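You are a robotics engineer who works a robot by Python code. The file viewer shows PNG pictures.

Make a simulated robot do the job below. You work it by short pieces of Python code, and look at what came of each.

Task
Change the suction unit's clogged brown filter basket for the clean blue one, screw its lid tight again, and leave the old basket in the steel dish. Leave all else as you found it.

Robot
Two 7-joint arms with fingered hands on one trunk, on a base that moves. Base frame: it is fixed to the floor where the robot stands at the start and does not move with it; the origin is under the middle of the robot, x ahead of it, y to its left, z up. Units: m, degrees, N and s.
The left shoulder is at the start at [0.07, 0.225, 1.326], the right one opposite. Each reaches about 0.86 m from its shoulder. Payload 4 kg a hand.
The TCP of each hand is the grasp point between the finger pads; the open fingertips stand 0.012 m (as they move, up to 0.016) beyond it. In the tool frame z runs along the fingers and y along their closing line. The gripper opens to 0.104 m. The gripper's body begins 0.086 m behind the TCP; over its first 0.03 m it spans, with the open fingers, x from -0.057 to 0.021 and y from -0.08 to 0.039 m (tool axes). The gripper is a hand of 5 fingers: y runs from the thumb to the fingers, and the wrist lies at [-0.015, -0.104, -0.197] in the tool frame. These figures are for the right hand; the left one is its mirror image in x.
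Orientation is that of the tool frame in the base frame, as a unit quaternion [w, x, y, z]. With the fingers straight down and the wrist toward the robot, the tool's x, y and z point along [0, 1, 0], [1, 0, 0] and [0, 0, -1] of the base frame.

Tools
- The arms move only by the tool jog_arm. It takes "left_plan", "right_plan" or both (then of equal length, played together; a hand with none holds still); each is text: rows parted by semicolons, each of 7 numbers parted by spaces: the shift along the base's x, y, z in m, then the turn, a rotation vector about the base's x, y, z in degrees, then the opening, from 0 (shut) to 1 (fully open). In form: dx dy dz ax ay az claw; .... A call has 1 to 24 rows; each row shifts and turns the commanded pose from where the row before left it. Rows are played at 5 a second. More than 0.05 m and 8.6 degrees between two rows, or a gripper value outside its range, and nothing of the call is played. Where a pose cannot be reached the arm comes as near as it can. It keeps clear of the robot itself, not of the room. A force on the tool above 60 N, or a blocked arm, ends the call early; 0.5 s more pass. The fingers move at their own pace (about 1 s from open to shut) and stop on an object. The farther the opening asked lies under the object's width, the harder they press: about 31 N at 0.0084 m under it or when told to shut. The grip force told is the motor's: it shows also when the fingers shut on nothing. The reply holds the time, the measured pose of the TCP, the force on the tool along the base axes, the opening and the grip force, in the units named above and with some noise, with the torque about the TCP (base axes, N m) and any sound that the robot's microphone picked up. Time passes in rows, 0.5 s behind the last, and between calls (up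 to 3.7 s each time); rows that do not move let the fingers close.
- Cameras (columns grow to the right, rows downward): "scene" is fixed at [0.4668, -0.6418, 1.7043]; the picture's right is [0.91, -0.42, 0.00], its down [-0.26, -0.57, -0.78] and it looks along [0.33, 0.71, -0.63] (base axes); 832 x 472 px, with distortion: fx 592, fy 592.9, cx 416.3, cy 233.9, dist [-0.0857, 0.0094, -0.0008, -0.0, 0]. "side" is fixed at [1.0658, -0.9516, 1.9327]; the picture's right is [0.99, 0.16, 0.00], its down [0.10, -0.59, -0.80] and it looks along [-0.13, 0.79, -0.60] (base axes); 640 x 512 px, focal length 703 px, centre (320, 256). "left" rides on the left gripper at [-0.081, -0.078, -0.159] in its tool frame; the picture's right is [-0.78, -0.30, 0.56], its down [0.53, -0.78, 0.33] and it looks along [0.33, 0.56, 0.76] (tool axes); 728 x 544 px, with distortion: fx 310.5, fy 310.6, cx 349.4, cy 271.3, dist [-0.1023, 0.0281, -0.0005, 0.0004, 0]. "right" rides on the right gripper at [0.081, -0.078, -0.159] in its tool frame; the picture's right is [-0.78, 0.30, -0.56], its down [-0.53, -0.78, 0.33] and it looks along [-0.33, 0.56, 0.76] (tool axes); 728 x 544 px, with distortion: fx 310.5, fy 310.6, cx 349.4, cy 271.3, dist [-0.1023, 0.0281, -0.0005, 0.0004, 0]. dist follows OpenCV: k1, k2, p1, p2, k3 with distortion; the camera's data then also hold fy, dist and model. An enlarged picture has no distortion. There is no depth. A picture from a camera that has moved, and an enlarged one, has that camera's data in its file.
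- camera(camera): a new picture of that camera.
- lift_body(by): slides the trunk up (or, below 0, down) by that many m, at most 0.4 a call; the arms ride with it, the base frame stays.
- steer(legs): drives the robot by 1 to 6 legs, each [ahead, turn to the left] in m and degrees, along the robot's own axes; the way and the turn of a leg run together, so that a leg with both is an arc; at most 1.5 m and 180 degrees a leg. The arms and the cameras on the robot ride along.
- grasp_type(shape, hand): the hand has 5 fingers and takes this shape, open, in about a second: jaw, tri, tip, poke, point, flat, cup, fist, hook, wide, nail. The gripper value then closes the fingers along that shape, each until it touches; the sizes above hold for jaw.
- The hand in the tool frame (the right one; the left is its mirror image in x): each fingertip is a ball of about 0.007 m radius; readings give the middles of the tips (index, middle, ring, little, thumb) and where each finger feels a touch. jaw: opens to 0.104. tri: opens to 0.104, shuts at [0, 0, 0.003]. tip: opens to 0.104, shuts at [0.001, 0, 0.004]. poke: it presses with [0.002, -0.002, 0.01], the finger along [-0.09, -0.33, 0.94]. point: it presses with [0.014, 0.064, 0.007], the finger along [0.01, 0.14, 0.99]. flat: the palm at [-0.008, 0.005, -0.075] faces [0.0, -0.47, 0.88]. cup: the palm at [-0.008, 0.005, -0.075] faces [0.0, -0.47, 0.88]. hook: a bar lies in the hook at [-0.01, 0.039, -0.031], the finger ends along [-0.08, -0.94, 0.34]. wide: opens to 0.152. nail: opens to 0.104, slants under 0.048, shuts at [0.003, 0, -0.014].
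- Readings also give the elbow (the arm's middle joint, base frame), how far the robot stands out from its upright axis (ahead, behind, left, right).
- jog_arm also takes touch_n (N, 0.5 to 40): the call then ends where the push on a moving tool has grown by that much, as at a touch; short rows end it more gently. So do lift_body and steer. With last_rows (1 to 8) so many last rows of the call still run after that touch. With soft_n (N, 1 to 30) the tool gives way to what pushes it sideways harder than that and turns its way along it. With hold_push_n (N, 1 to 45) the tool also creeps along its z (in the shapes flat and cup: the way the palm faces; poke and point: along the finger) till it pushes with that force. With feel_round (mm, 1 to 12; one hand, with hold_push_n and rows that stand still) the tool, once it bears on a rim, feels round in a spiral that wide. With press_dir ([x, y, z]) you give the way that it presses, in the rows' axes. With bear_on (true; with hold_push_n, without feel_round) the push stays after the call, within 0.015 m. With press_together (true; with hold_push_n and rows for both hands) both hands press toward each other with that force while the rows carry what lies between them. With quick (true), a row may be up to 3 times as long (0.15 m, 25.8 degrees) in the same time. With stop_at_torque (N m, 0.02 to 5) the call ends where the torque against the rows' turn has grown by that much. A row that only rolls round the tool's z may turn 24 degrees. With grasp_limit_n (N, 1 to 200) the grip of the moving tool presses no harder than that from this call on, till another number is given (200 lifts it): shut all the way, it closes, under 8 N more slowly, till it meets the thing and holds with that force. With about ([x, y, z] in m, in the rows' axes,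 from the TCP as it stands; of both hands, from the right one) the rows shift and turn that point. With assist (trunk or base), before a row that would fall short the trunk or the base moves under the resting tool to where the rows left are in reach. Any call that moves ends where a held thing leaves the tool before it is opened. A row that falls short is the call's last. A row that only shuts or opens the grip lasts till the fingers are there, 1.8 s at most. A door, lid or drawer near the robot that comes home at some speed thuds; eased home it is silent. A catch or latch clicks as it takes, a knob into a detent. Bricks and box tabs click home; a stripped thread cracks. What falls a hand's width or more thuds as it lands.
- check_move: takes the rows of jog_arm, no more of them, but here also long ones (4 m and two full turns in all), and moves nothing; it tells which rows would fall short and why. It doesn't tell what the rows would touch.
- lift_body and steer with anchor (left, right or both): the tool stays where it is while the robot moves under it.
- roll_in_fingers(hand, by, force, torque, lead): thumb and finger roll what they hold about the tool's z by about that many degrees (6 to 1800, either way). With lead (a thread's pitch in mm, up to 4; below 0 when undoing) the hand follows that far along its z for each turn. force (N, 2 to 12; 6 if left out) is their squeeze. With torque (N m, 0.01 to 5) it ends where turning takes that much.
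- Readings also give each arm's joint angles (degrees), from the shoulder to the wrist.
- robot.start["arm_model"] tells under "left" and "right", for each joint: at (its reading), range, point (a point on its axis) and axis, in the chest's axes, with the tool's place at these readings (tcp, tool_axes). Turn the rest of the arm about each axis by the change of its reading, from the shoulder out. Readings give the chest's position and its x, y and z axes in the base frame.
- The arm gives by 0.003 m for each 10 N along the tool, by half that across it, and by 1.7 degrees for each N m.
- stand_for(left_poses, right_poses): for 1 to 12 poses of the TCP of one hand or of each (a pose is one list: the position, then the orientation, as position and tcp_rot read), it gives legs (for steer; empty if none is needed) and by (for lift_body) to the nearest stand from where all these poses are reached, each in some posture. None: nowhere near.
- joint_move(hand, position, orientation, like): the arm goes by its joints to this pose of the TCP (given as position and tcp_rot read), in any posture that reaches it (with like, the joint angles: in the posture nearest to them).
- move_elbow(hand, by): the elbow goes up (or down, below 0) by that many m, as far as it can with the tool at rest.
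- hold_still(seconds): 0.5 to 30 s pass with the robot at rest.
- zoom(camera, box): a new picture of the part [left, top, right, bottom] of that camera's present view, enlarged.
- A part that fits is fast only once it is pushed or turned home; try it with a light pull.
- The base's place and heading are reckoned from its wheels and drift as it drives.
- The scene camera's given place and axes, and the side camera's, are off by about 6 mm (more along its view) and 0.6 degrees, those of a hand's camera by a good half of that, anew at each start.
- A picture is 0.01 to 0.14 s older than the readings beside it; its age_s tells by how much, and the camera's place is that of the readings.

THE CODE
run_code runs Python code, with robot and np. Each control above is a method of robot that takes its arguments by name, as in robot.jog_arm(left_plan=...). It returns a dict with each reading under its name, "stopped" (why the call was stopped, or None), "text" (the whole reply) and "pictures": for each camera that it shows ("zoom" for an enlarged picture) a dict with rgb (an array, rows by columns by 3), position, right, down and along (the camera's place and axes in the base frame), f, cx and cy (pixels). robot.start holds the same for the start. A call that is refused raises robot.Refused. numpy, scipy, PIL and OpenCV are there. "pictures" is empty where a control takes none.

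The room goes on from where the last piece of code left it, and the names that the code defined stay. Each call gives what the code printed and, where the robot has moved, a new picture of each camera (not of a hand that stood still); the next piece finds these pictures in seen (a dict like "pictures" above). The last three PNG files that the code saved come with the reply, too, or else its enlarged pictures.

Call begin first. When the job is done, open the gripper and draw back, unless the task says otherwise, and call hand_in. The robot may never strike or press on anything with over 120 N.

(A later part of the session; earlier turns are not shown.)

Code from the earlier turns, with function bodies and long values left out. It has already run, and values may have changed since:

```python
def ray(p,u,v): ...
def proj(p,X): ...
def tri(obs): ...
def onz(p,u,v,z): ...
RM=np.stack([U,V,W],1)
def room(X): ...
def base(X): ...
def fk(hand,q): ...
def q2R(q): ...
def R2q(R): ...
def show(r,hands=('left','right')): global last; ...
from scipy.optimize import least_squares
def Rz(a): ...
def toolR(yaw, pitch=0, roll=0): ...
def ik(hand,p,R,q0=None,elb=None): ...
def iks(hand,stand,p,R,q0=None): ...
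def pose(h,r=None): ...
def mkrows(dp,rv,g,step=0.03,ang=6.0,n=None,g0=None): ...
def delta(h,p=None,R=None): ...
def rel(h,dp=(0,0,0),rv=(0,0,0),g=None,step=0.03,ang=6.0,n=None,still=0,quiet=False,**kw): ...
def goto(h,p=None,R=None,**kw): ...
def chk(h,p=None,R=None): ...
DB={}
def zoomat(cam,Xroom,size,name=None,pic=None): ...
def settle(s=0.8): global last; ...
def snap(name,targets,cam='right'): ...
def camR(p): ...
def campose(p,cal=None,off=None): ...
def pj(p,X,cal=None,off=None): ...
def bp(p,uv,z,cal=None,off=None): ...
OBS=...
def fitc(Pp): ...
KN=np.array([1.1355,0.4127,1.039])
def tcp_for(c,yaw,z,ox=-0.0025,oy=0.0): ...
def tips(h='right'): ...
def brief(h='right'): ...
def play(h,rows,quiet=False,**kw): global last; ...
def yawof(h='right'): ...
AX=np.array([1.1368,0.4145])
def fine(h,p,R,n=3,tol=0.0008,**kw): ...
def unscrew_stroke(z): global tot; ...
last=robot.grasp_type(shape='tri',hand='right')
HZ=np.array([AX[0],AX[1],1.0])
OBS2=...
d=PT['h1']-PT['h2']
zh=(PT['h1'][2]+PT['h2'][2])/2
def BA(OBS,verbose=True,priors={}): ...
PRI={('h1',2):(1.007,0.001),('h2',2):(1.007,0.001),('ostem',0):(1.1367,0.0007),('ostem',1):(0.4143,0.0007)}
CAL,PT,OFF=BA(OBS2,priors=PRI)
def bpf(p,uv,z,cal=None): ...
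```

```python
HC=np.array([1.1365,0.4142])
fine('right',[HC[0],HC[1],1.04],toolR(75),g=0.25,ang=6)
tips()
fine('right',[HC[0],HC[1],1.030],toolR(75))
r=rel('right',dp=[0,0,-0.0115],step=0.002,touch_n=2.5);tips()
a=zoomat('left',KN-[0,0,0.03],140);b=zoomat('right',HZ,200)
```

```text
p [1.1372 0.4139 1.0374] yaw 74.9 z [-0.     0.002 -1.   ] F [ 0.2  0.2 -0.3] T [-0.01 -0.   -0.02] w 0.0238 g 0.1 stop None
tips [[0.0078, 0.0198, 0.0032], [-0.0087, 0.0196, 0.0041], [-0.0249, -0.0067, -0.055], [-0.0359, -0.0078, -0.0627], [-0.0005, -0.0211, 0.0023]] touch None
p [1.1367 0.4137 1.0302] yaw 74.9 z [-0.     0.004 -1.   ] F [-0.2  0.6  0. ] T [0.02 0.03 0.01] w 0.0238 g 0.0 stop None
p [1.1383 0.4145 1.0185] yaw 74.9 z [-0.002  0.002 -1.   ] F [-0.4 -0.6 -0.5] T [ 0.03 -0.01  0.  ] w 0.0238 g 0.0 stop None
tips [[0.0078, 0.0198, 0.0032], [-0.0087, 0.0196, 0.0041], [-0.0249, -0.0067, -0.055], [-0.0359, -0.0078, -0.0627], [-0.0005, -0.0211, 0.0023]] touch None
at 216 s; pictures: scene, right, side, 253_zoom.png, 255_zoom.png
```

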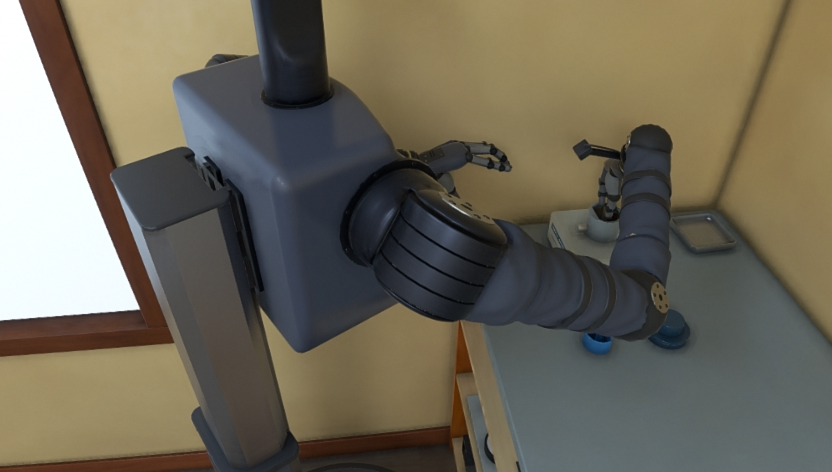

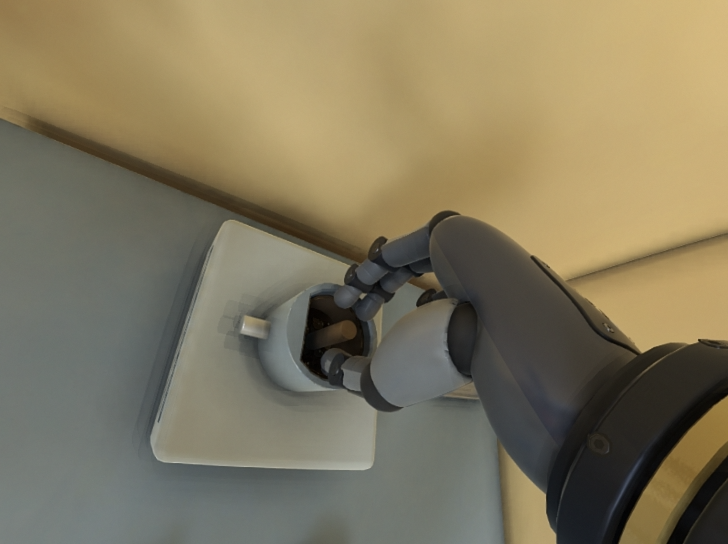

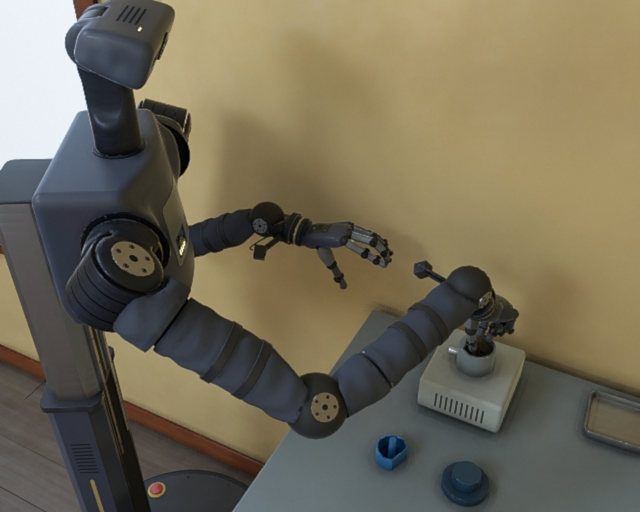

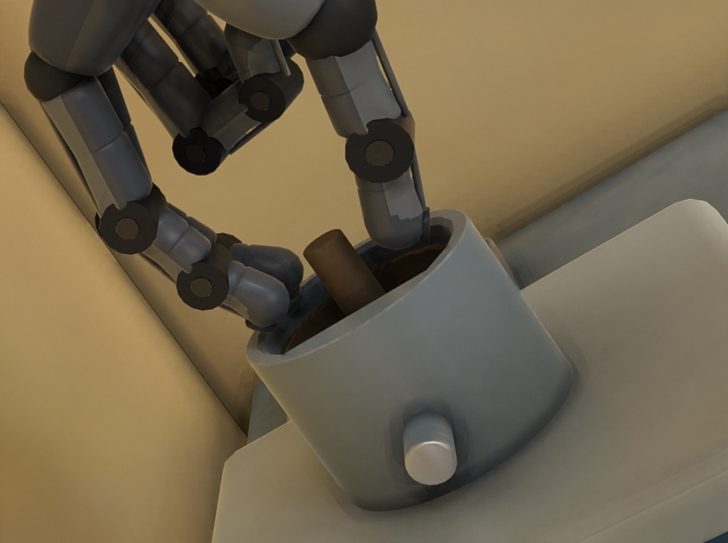

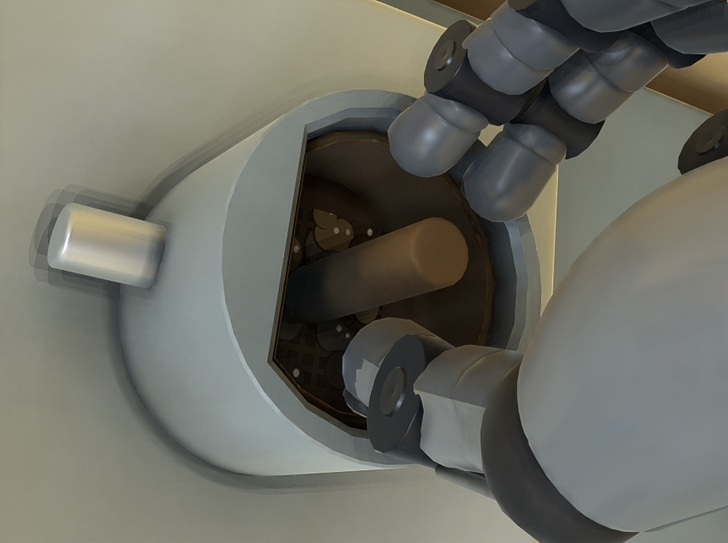

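```python
p,R=pose('right');X=bp(b,[(438,252)],1.021,CAL)[0];print('stem',X,'in tool',R.T@(X-p))
rel('right',dp=[-0.001,0,-0.001],still=2)
r=rel('right',g=0.0,still=5,grasp_limit_n=10);tips()
a=zoomat('left',KN-[0,0,0.03],140);b=zoomat('right',HZ,200)
```

```text
stem [1.1375 0.414  1.021 ] in tool [ 0.0006 -0.0007 -0.0025]
p [1.1363 0.4134 1.0174] yaw 74.9 z [-0.     0.004 -1.   ] F [-0.2 -0.2 -0.4] T [ 0.03  0.01 -0.01] w 0.0238 g 0.1 stop None
p [1.1358 0.4145 1.0179] yaw 74.9 z [-0.     0.004 -1.   ] F [-1.  -1.   0.4] T [0.01 0.01 0.03] w 0.0007 g 9.5 stop None
tips [[0.0087, 0.0055, 0.0045], [-0.0075, 0.0087, 0.0042], [-0.0249, -0.0071, -0.0643], [-0.0364, -0.0066, -0.07], [0.0002, -0.0095, 0.0025]] touch [[0.0043, 0.0046, 0.0042], [-0.0061, 0.0057, 0.0038], None, None, [-0.0002, -0.0038, 0.0037]]
at 219 s; pictures: scene, right, side, 260_zoom.png, 262_zoom.png
```

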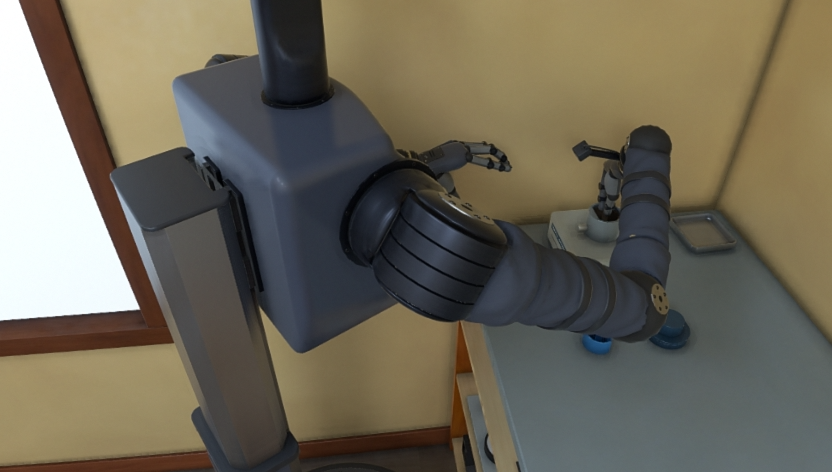

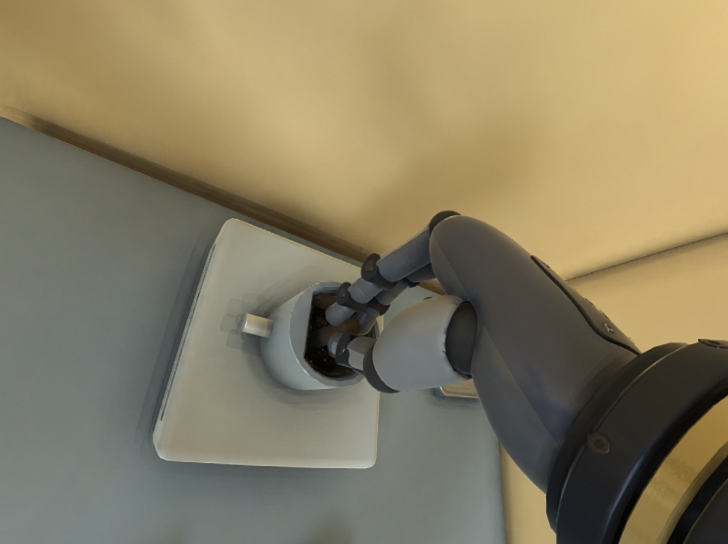

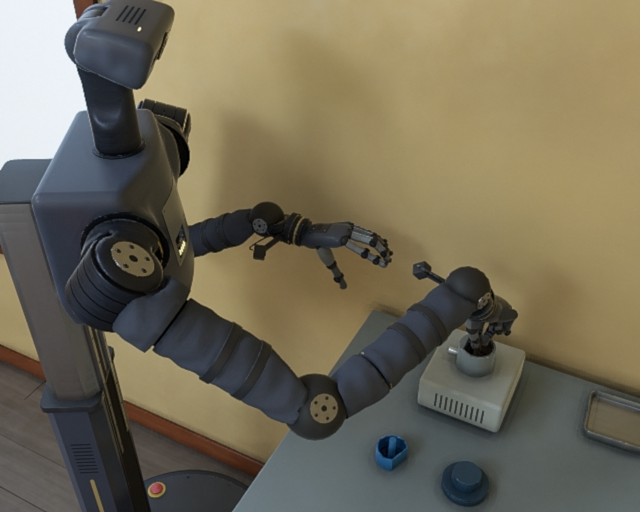

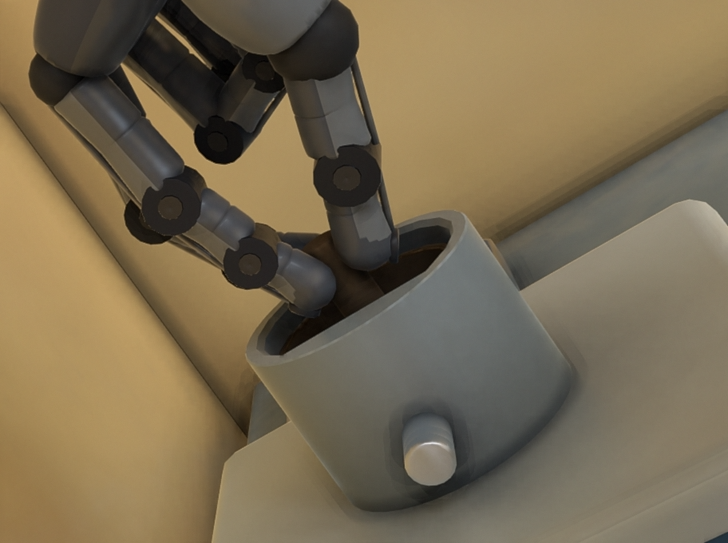

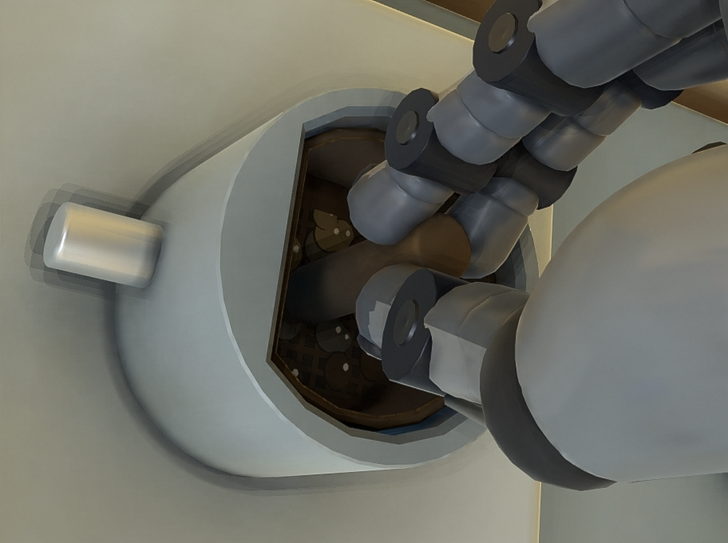

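```python
SEAT=pose('right')
r=rel('right',dp=[0,0,0.012],step=0.002,touch_n=5);tips()
if not r['stopped']:
    r=rel('right',dp=[0,0,0.048],step=0.004,touch_n=5,still=2);tips()
a=zoomat('left',KN+[0,0,0.0],170);b=zoomat('right',pose('right')[0]-[0,0,0.03],200)
```

```text
p [1.1362 0.413  1.0294] yaw 74.9 z [-0.     0.004 -1.   ] F [-0.2 -0.6 -0.3] T [-0.01  0.01  0.01] w 0.0013 g 10.0 stop None
tips [[0.0085, 0.0065, 0.0049], [-0.009, 0.0091, 0.0041], [-0.0248, -0.0039, -0.0659], [-0.0366, -0.0065, -0.0716], [0.0002, -0.0095, 0.0025]] touch [[0.0047, 0.0042, 0.0032], [-0.005, 0.0061, 0.0031], None, None, [-0.0008, -0.0027, 0.0032]]
p [1.1367 0.4145 1.0785] yaw 74.9 z [-0.     0.004 -1.   ] F [0.2 0.6 0.6] T [ 0.03  0.01 -0.01] w 0.0013 g 10.0 stop None
tips [[0.0085, 0.0065, 0.0049], [-0.009, 0.0091, 0.0041], [-0.0248, -0.0039, -0.0659], [-0.0366, -0.0065, -0.0716], [0.0002, -0.0095, 0.0025]] touch [[0.0045, 0.0038, 0.0044], [-0.0054, 0.0071, 0.0034], None, None, [-0.0002, -0.0035, 0.0027]]
at 224 s; pictures: scene, right, side, 267_zoom.png, 269_zoom.png
```

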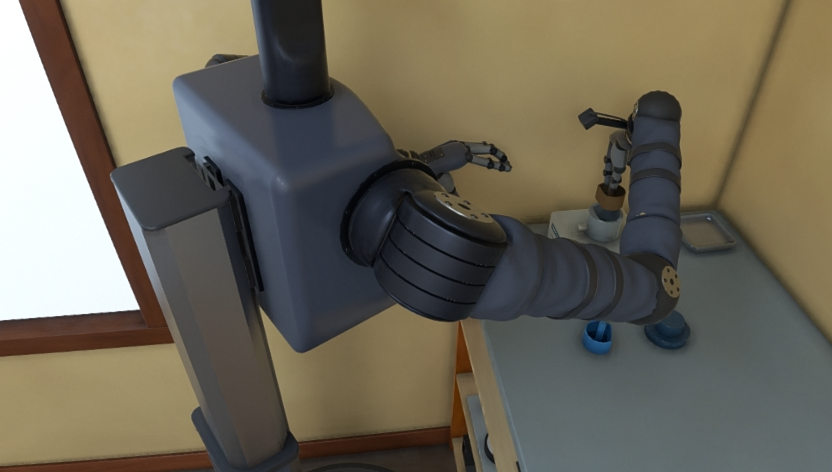

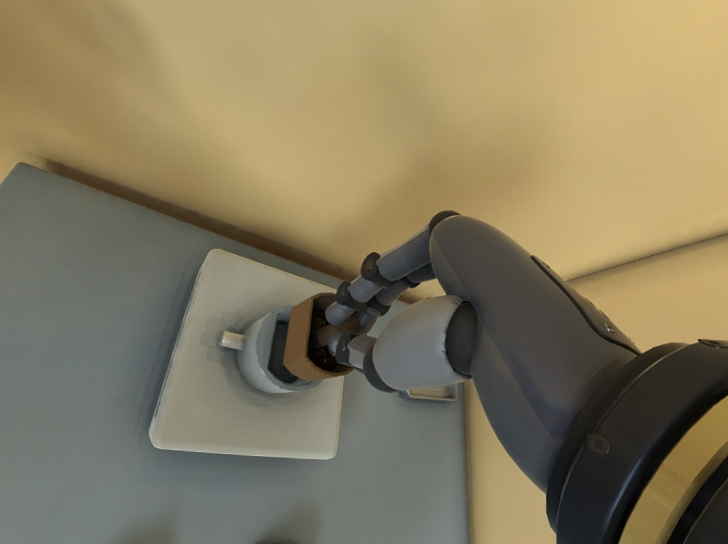

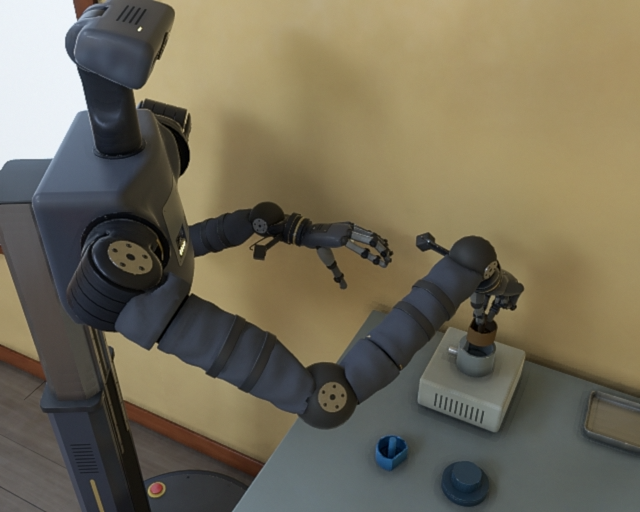

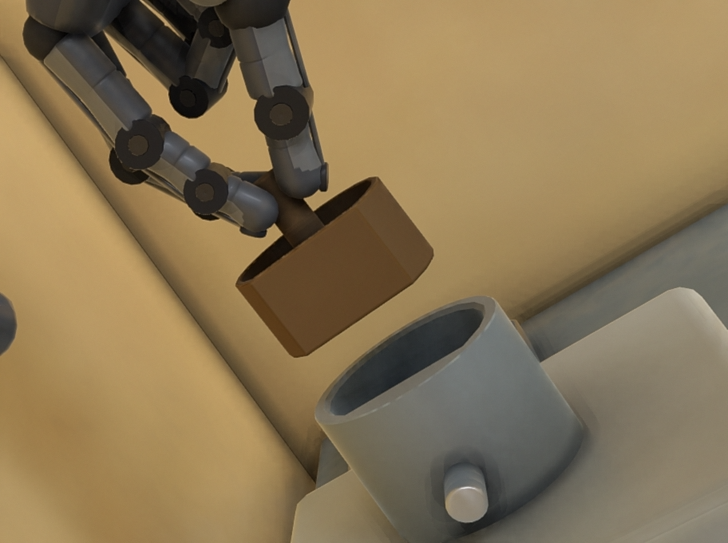

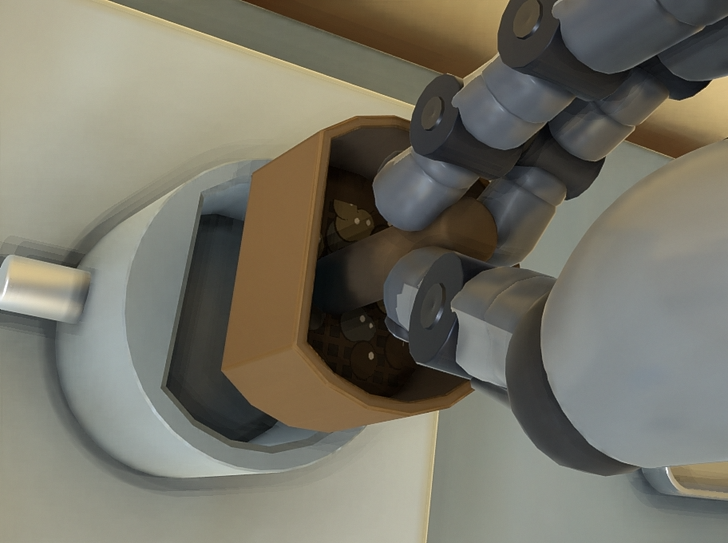

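```python
REFOLD=b;REFOLD_L=a
bx=room([last['robot x, y, heading'][0],last['robot x, y, heading'][1],0]);print(bx,last['robot x, y, heading'][2]+18.7)
for stand in [(0.549,0.122,60,1.325),(0.549,0.122,65,1.25),(0.549,0.122,70,1.25),(0.56,0.16,60,1.25),(0.57,0.16,55,1.25),(0.57,0.16,60,1.325)]:
    out=[]
    for z in (0.93,1.0):
        q,e,pts=iks('right',stand,(1.403,0.455,z),toolR(32),last['right_joint angles'])
        out.append((round(e,1),q.round(0),pts[3].round(2)))
    print(stand,out)
print(robot.stand_for(right_poses=[list(base([1.403,0.455,0.935]))+R2q(RM@toolR(32))])['text'])
```

```text
[0.5489 0.1222 0.    ] 30.1
(0.549, 0.122, 60, 1.325) [(np.float64(16.3), array([ 66.,  29., -11.,   7.,  23., -37.,  -0.]), array([1.05, 0.23, 1.22])), (np.float64(0.7), array([ 73.,  31., -25.,   7.,  33., -45.,   1.]), array([1.06, 0.23, 1.26]))]
(0.549, 0.122, 65, 1.25) [(np.float64(0.0), array([ 61.,  45., -35.,  30.,  44., -52.,  12.]), array([1.08, 0.19, 1.15])), (np.float64(0.0), array([ 64.,  47., -30.,  38.,  40., -62.,  12.]), array([1.09, 0.19, 1.16]))]
(0.549, 0.122, 70, 1.25) [(np.float64(0.0), array([ 52.,  53., -29.,  39.,  45., -54.,  14.]), array([1.09, 0.19, 1.14])), (np.float64(0.0), array([ 57.,  56., -29.,  45.,  45., -63.,  15.]), array([1.1 , 0.18, 1.16]))]
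(0.56, 0.16, 60, 1.25) [(np.float64(0.0), array([ 57.,  44., -33.,  41.,  42., -56.,  15.]), array([1.09, 0.18, 1.13])), (np.float64(0.0), array([ 61.,  47., -32.,  47.,  41., -65.,  15.]), array([1.1 , 0.18, 1.15]))]
(0.57, 0.16, 55, 1.25) [(np.float64(0.0), array([ 61.,  37., -36.,  37.,  39., -55.,  15.]), array([1.09, 0.18, 1.13])), (np.float64(0.0), array([ 65.,  39., -35.,  44.,  39., -64.,  16.]), array([1.1 , 0.18, 1.16]))]
(0.57, 0.16, 60, 1.325) [(np.float64(0.0), array([ 53.,  40., -34.,  33.,  43., -46.,  14.]), array([1.09, 0.19, 1.18])), (np.float64(0.0), array([ 54.,  45., -32.,  45.,  41., -57.,  17.]), array([1.1 , 0.17, 1.2 ]))]
legs: [[0.0, 45.0], [0.1061, 0.0], [0.0, -15.0]]
by: -0.2
at 224 s; pictures: scene, side
```

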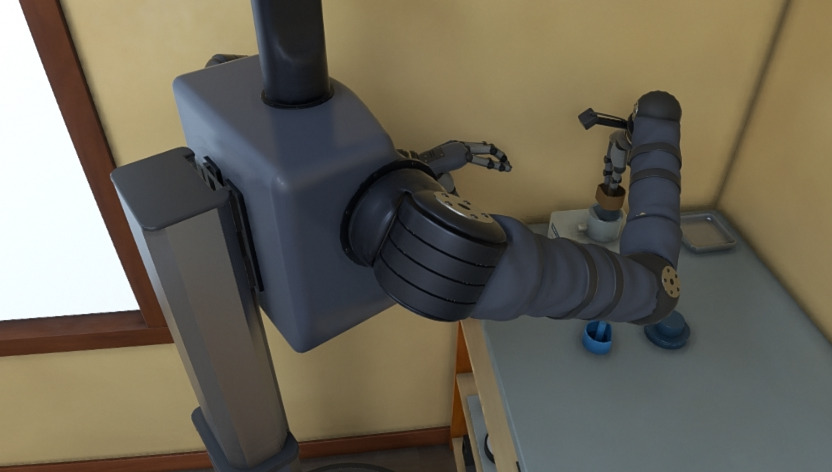

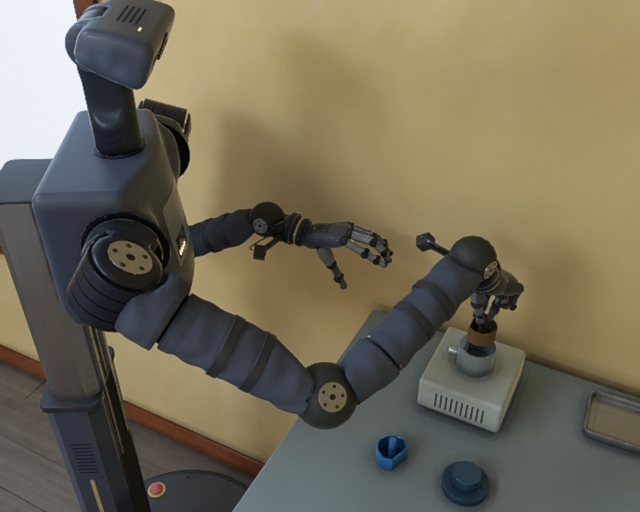

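```python
goto('right',[1.16,0.40,1.095],toolR(70),step=0.012,ang=3,quiet=True)
goto('right',[1.27,0.32,1.08],toolR(35),step=0.015,ang=3.5);tips()
r=robot.steer(legs=[[0,15]],anchor='both');show(r);tips()
```

```text
p [1.2692 0.3169 1.0816] yaw 35.1 z [ 0.003 -0.003 -1.   ] F [-0.3 -0.5 -1.2] T [ 0.03 -0.02  0.02] w 0.0013 g 10.2 stop None
tips [[0.0085, 0.0065, 0.0049], [-0.009, 0.0091, 0.0041], [-0.0248, -0.0039, -0.0659], [-0.0366, -0.0065, -0.0716], [0.0002, -0.0095, 0.0025]] touch [[0.0055, 0.0038, 0.0046], [-0.0046, 0.0071, 0.0032], None, None, [0.0002, -0.0027, 0.0031]]
t 230.7 stopped None base [0.5614, -0.0617, 26.3] out [0.694, 0.27, 0.337, 0.525] chest z 1.3244
left room [0.8889 0.4357 1.0696] y [0.702 0.061 0.71 ] z [ 0.706  0.069 -0.705] F [ 0.2  0.4 -0.2] T [-0.    0.01  0.02] w 0.1036 g 0.0
   q [-4.2, 9.3, -26.2, 128.2, 21.6, -38.8, -12.7] elbow [0.4043 0.3619 0.9941]
right room [1.2696 0.3171 1.0803] y [ 0.821  0.571 -0.   ] z [ 0.001 -0.003 -1.   ] F [ 0.6  0.1 -0.3] T [-0.01 -0.01  0.01] w 0.0013 g 10.6
   q [46.8, 44.1, -29.0, 86.7, 38.6, -79.5, 27.6] elbow [ 1.0511 -0.01    1.1727]
tips [[0.0085, 0.0065, 0.0049], [-0.009, 0.0091, 0.0041], [-0.0248, -0.0039, -0.0659], [-0.0366, -0.0065, -0.0716], [-0.0001, -0.0073, 0.0034]] touch [[0.0049, 0.0044, 0.0037], [-0.0048, 0.0069, 0.004], None, None, [0.0001, -0.0021, 0.0032]]
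at 231 s; pictures: scene, right, side
```

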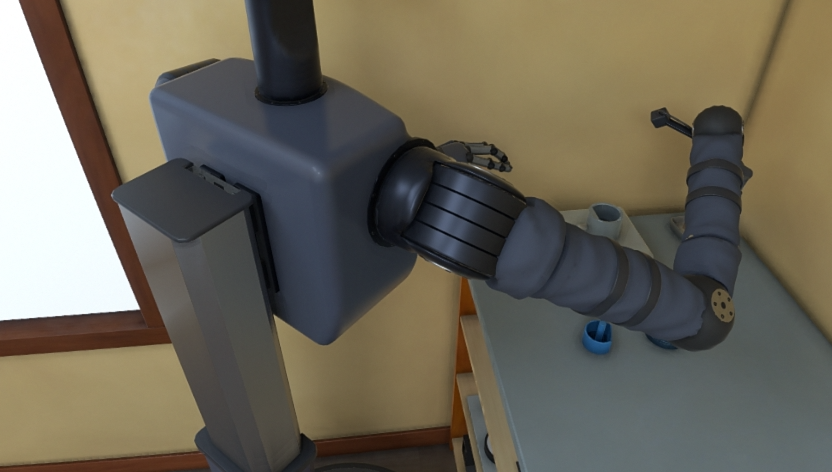

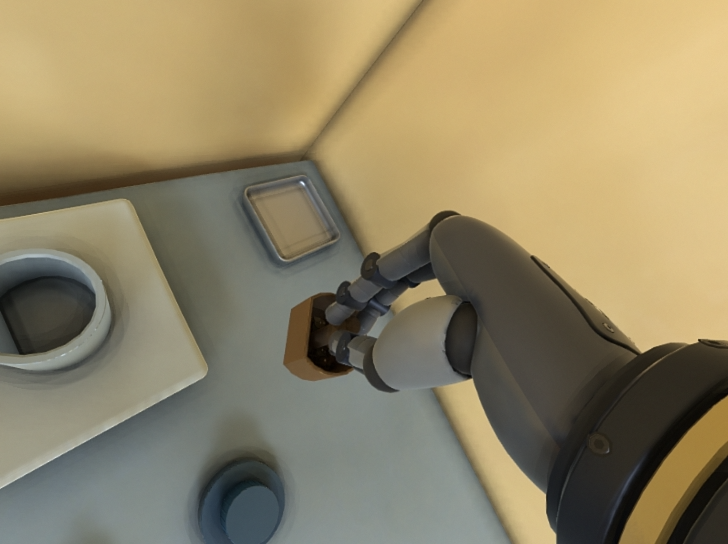

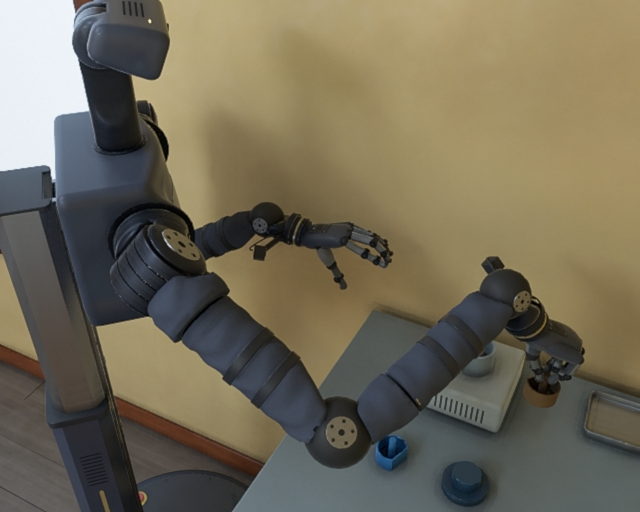

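```python
r=robot.steer(legs=[[0,16],[0.04,0]],anchor='both');show(r);tips()
r=robot.lift_body(by=-0.03,anchor='both');show(r)
snap('J',{'dish':([1.408,0.459,0.89],220)})
chk('right',[1.403,0.455,0.93],toolR(32))
```

```text
t 234.9 stopped None base [0.5891, -0.0315, 42.5] out [0.522, 0.27, 0.308, 0.613] chest z 1.3253
left room [0.8882 0.4362 1.0711] y [0.702 0.061 0.709] z [ 0.705  0.072 -0.705] F [-0.3  0.3  0.2] T [-0.02  0.03  0.  ] w 0.1036 g 0.0
   q [0.3, 3.4, -41.9, 122.5, 22.0, -39.9, -16.8] elbow [0.4091 0.3455 0.9946]
right room [1.2698 0.3186 1.0809] y [ 0.82   0.572 -0.003] z [-0.001 -0.004 -1.   ] F [ 0.2  0.3 -0.9] T [-0.02  0.    0.08] w 0.0013 g 9.6
   q [-12.8, 76.0, 15.9, 106.2, 53.8, -67.7, 41.6] elbow [ 1.0861 -0.042   1.2488]
tips [[0.0085, 0.0065, 0.0049], [-0.009, 0.0091, 0.0041], [-0.0248, -0.0039, -0.0659], [-0.0366, -0.0065, -0.0716], [-0.0001, -0.0073, 0.0034]] touch [[0.0056, 0.0042, 0.0038], [-0.0052, 0.0069, 0.0034], None, None, [0.0003, -0.0023, 0.0038]]
t 236.1 stopped None base [0.589, -0.0316, 42.5] out [0.523, 0.27, 0.308, 0.614] chest z 1.2975
left room [0.8881 0.4364 1.0716] y [0.7   0.061 0.712] z [ 0.708  0.073 -0.703] F [-1.1 -0.1  0.1] T [-0.02 -0.01  0.01] w 0.1036 g 0.0
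   q [2.0, 1.0, -41.3, 125.7, 20.4, -45.8, -14.8] elbow [0.4258 0.3473 0.9675]
right room [1.2695 0.3185 1.0806] y [ 0.82   0.573 -0.005] z [-0.002 -0.006 -1.   ] F [ 0.6 -0.1  0.2] T [-0.04 -0.01  0.01] w 0.0013 g 9.4
   q [-11.8, 77.6, 18.7, 106.6, 56.6, -71.0, 40.6] elbow [ 1.0869 -0.0406  1.2285]
J cam in tool [ 0.0824 -0.0793 -0.1569]
every row is in reach
right fingertips at the last pose, as now bent (base frame): [[1.479, -0.008, 0.926], [1.485, -0.025, 0.926], [1.476, -0.043, 0.996], [1.477, -0.056, 1.001], [1.466, -0.02, 0.927]]
at 237 s; pictures: scene, side, 281_zoom.png
```

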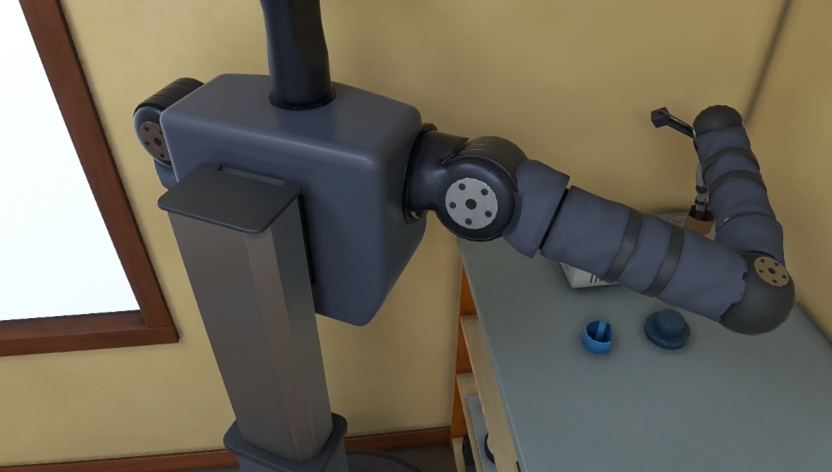

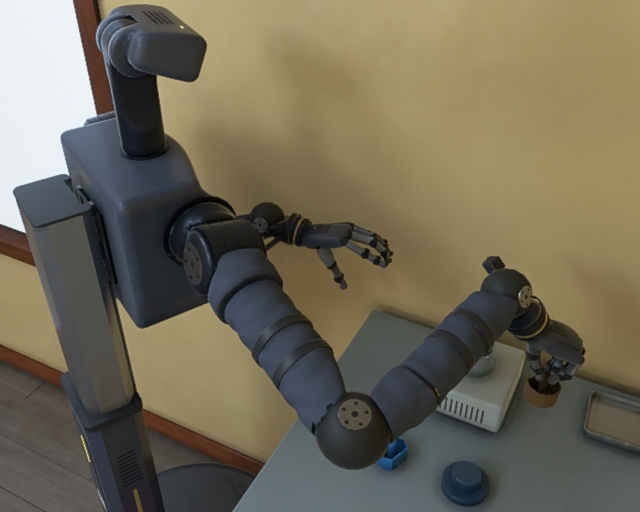

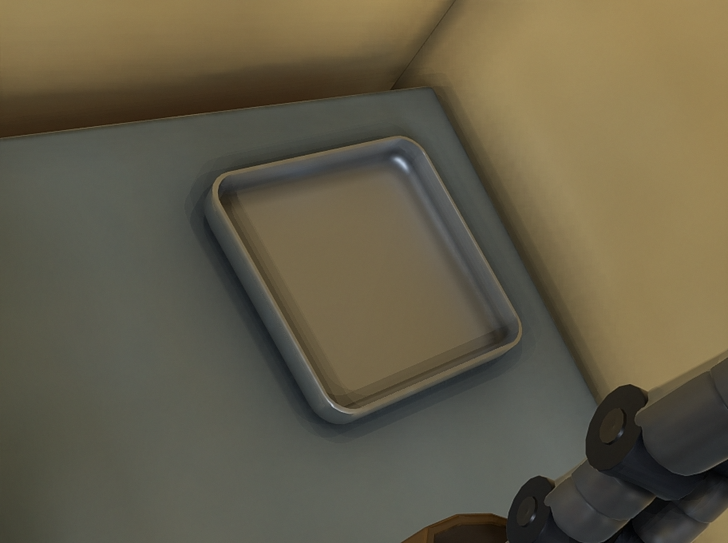

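```python
D=bp(DB['dishJ'],[(217,177),(410,138),(520,337),(344,414)],0.897,CAL);print(D,D.mean(0))
print(bp(DB['dishJ'],[(433,87),(600,410),(2,138)],0.882,CAL))
DC=D.mean(0)[:2]-[0.002,0.002]
goto('right',[DC[0]-0.02,DC[1]-0.02,1.01],toolR(33),step=0.015);show(last,('right',))
fine('right',[DC[0],DC[1],0.965],toolR(33),step=0.012);show(last,('right',));tips()
b=zoomat('right',[DC[0],DC[1],0.9],260)
```

```text
[[1.3555 0.5126 0.897 ]
 [1.4546 0.5152 0.897 ]
 [1.4577 0.4104 0.897 ]
 [1.3576 0.4058 0.897 ]] [1.4064 0.461  0.897 ]
[[1.4969 0.5477 0.882 ]
 [1.4952 0.3654 0.882 ]
 [1.2918 0.5496 0.882 ]]
p [1.3843 0.439  1.0083] yaw 33.1 z [ 0.003  0.003 -1.   ] F [ 0.8 -0.2  0.1] T [ 0.01 -0.01 -0.02] w 0.0012 g 9.6 stop None
t 240.0 stopped None base [0.5891, -0.0316, 42.5] out [0.682, 0.27, 0.308, 0.643] chest z 1.2952
right room [1.3843 0.439  1.0083] y [0.838 0.546 0.004] z [ 0.003  0.003 -1.   ] F [ 0.8 -0.2  0.1] T [ 0.01 -0.01 -0.02] w 0.0012 g 9.6
   q [46.4, 51.1, -23.8, 61.1, 40.3, -65.3, 20.7] elbow [1.1027 0.1369 1.1615]
p [1.4045 0.4585 0.9662] yaw 33.1 z [-0.006 -0.004 -1.   ] F [-0.5  0.5 -0.4] T [ 0.02 -0.    0.01] w 0.0012 g 9.7 stop None
t 242.9 stopped None base [0.5891, -0.0316, 42.5] out [0.711, 0.27, 0.308, 0.651] chest z 1.2952
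right room [1.4045 0.4585 0.9662] y [ 0.838  0.546 -0.007] z [-0.006 -0.004 -1.   ] F [-0.5  0.5 -0.4] T [ 0.02 -0.    0.01] w 0.0012 g 9.7
   q [52.8, 43.8, -25.8, 43.5, 38.4, -57.1, 13.6] elbow [1.0954 0.1828 1.161 ]
tips [[0.0085, 0.0065, 0.0049], [-0.009, 0.0091, 0.0041], [-0.0248, -0.0039, -0.0659], [-0.0366, -0.0065, -0.0716], [-0.0001, -0.0073, 0.0034]] touch [[0.0057, 0.0052, 0.004], [-0.0049, 0.0068, 0.0048], None, None, [-0.0001, -0.0027, 0.0027]]
at 243 s; pictures: scene, right, side, 289_zoom.png
```

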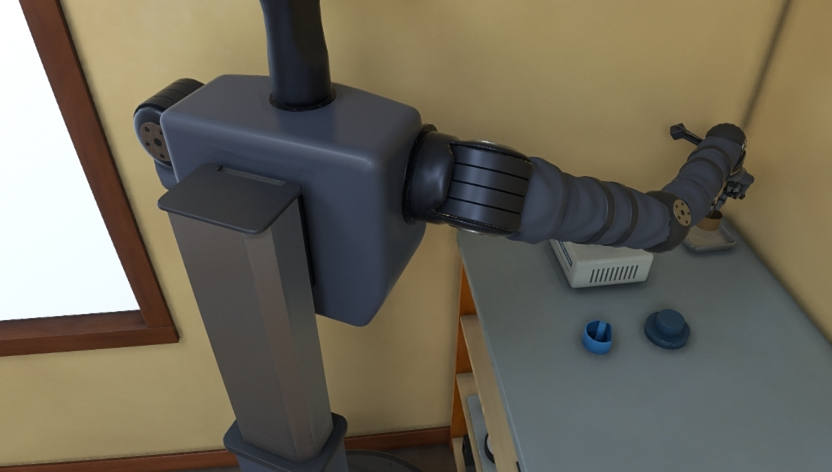

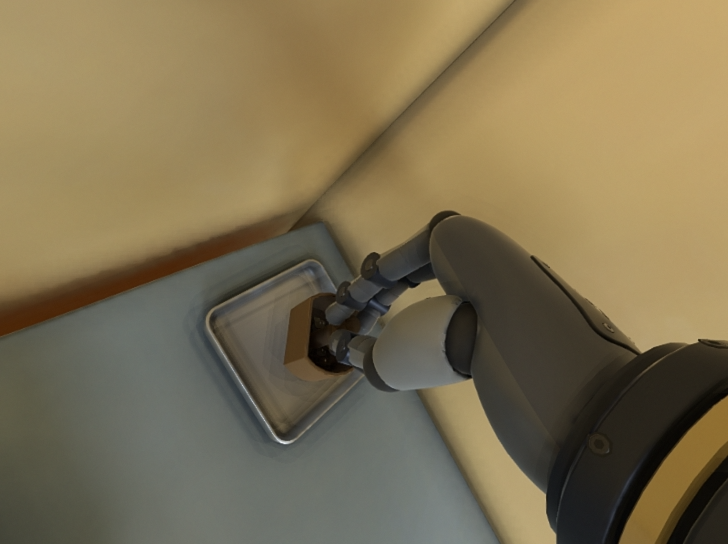

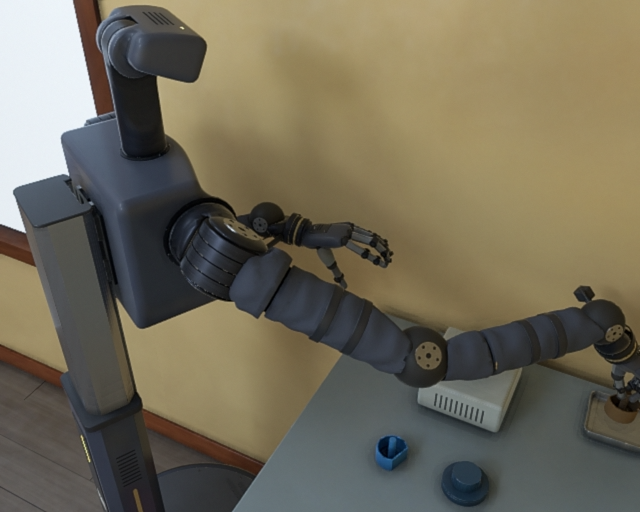

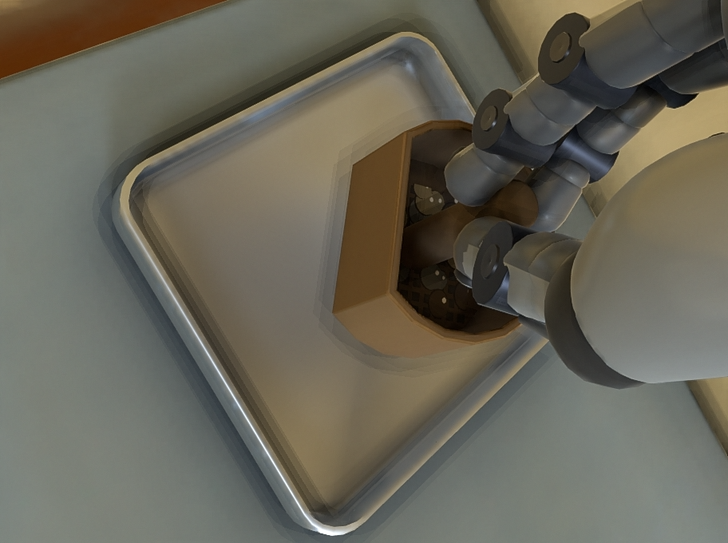

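```python
r=rel('right',dp=[0,0,-0.018],step=0.004,touch_n=3)
if not r['stopped']: r=rel('right',dp=[0,0,-0.022],step=0.0012,touch_n=2)
tips();b=zoomat('right',[DC[0],DC[1],0.9],260)
```

```text
p [1.4043 0.4591 0.9464] yaw 33.1 z [-0.006 -0.004 -1.   ] F [ 0.2 -0.6  0. ] T [-0.02  0.02 -0.01] w 0.0012 g 9.8 stop None
  >> ["stopped in row 14 (right hand): the force on the tool changed by as much as was asked; the commanded pose now lies on the row's line, as far along as the tool got"]
p [1.4045 0.459  0.9344] yaw 33.1 z [-0.005 -0.002 -1.   ] F [ 0.1 -0.3  1.2] T [-0.02 -0.03  0.  ] w 0.0012 g 6.5 stop stopped in row 14 (right hand): the force on the tool changed by as much as was asked; the commanded pose now lies on the row's line, as far along as the tool got
tips [[0.0098, 0.0033, 0.0041], [-0.0092, 0.0107, 0.004], [-0.0248, -0.0039, -0.0659], [-0.0366, -0.0065, -0.0716], [-0.0008, -0.0091, 0.0034]] touch [[0.0052, 0.0041, 0.0042], [-0.0051, 0.0067, 0.0056], None, None, [-0.0007, -0.0032, 0.0029]]
at 248 s; pictures: scene, right, side, 294_zoom.png
```

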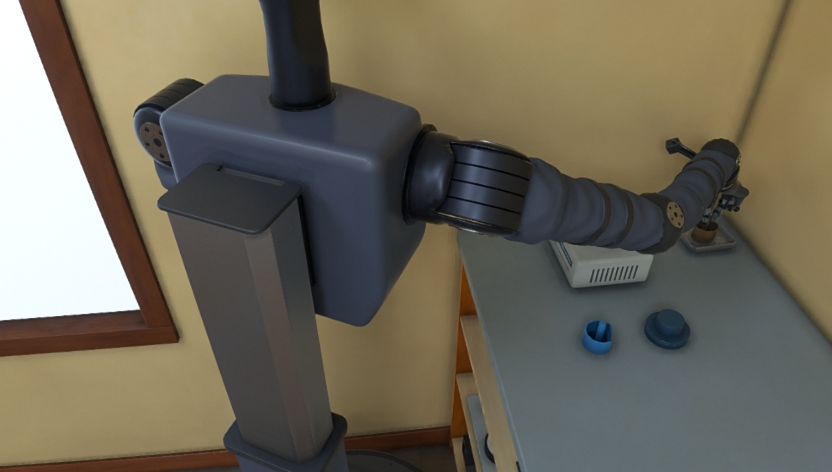

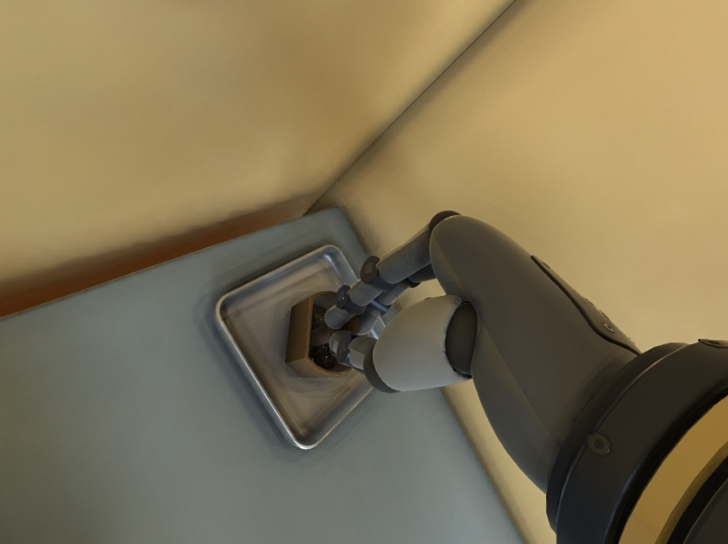

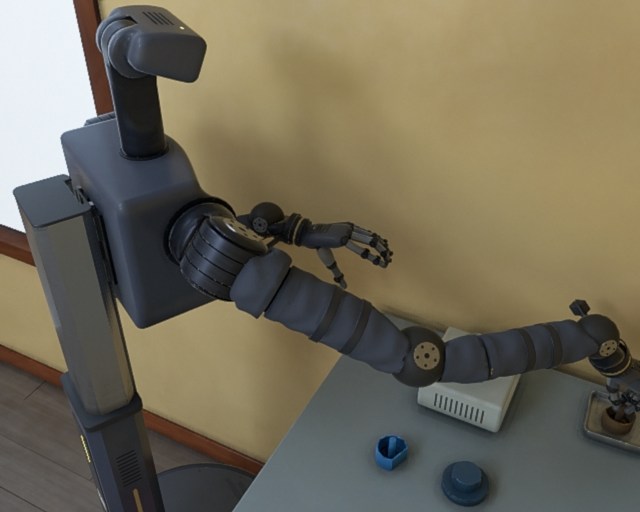

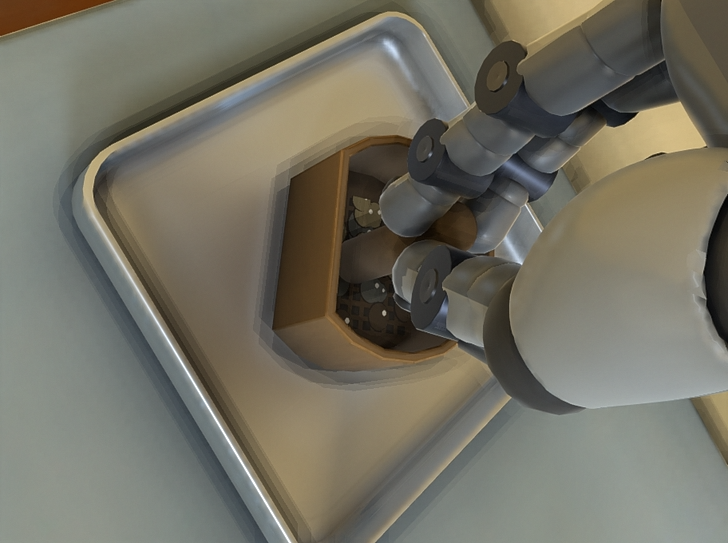

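```python
rel('right',g=0.28,still=3);tips()
rel('right',dp=[0,0,0.04],step=0.008,quiet=True)
goto('right',[1.28,0.33,1.07],toolR(35),step=0.02)
snap('K',{'dish':([1.408,0.459,0.90],200)})
show(last)
```

```text
p [1.4045 0.4592 0.934 ] yaw 33.1 z [-0.008 -0.004 -1.   ] F [-0.5 -0.2 -0.2] T [0.02 0.01 0.  ] w 0.0303 g 0.0 stop None
tips [[0.0088, 0.0219, 0.0035], [-0.0094, 0.0229, 0.0039], [-0.025, -0.0082, -0.0563], [-0.0363, -0.0081, -0.0628], [-0.0003, -0.0233, 0.0022]] touch None
p [1.2806 0.3294 1.0705] yaw 34.7 z [ 0.005  0.009 -1.   ] F [-0.  -0.2  0. ] T [0.01 0.01 0.01] w 0.0301 g 0.1 stop None
K cam in tool [ 0.0828 -0.0805 -0.1599]
t 254.2 stopped None base [0.5891, -0.0316, 42.5] out [0.546, 0.27, 0.308, 0.615] chest z 1.2957
left room [0.8883 0.4363 1.0709] y [0.701 0.063 0.711] z [ 0.707  0.072 -0.704] F [0.3 0.  0.1] T [-0.03 -0.02  0.04] w 0.1036 g 0.1
   q [2.0, 0.8, -41.3, 125.9, 20.4, -46.2, -14.8] elbow [0.4266 0.3459 0.9639]
right room [1.2822 0.33   1.0695] y [0.821 0.571 0.006] z [ 0.004  0.005 -1.   ] F [0.1 0.3 0.9] T [-0.03 -0.01 -0.04] w 0.0301 g 0.1
   q [-5.0, 79.8, 8.8, 103.5, 57.0, -66.8, 41.9] elbow [ 1.0902 -0.0306  1.2392]
at 254 s; pictures: scene, right, side, 301_zoom.png
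```

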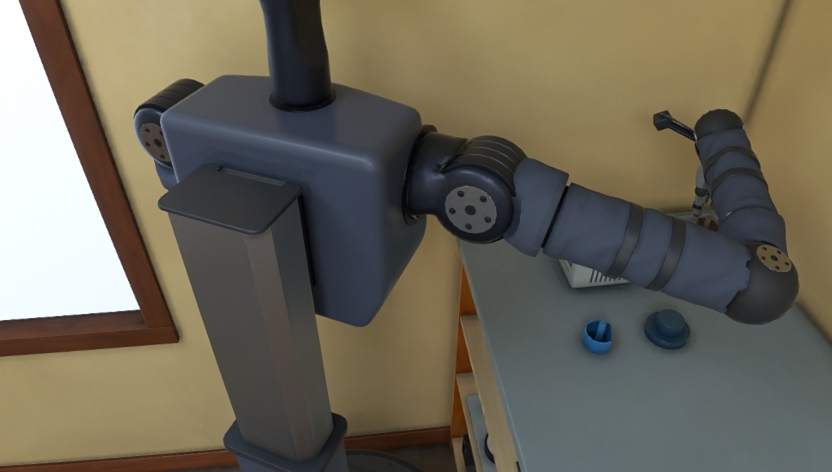

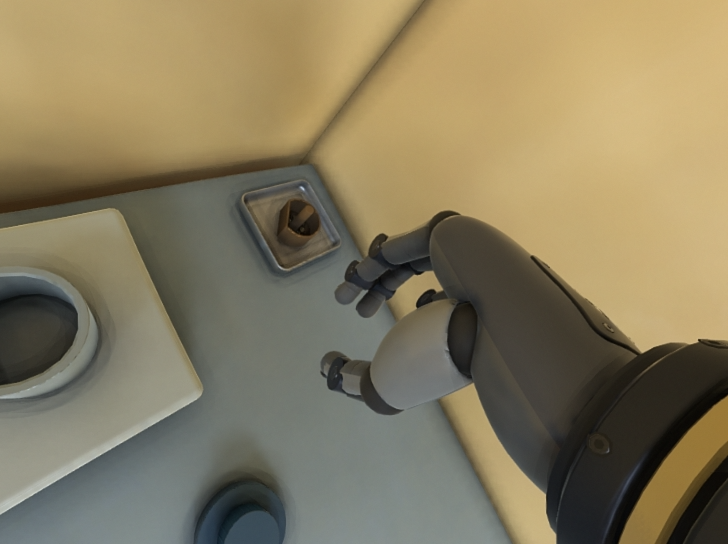

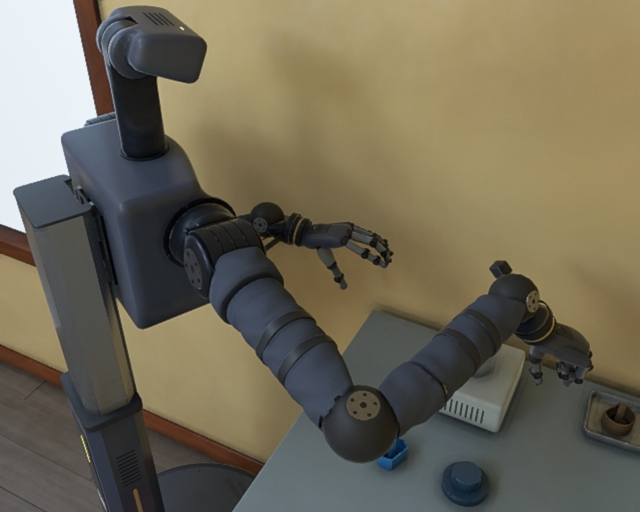

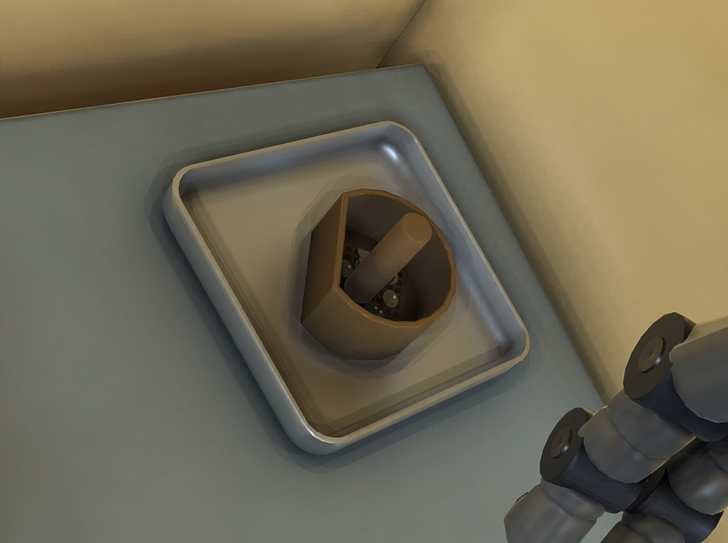

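```python
r=robot.lift_body(by=0.04,anchor='both');last=r
r=robot.steer(legs=[[-0.03,0],[0,-26]],anchor='both');show(r)
```

```text
t 260.9 stopped None base [0.5675, -0.0529, 16.5] out [0.766, 0.27, 0.356, 0.448] chest z 1.3358
left room [0.8871 0.4375 1.0708] y [0.702 0.062 0.709] z [ 0.706  0.07  -0.705] F [-0.2 -0.5  0.7] T [ 0.01 -0.01  0.  ] w 0.1036 g 0.1
   q [-15.1, 12.6, -17.7, 134.4, 18.2, -34.1, -9.7] elbow [0.3921 0.3745 1.0186]
right room [1.2808 0.3304 1.0693] y [0.821 0.571 0.005] z [ 0.002  0.006 -1.   ] F [ 0.1 -0.5 -0.7] T [0.   0.   0.01] w 0.0301 g 0.1
   q [54.4, 28.1, -35.7, 73.5, 33.7, -74.9, 22.4] elbow [1.0304 0.0125 1.1732]
at 261 s; pictures: scene, side
```

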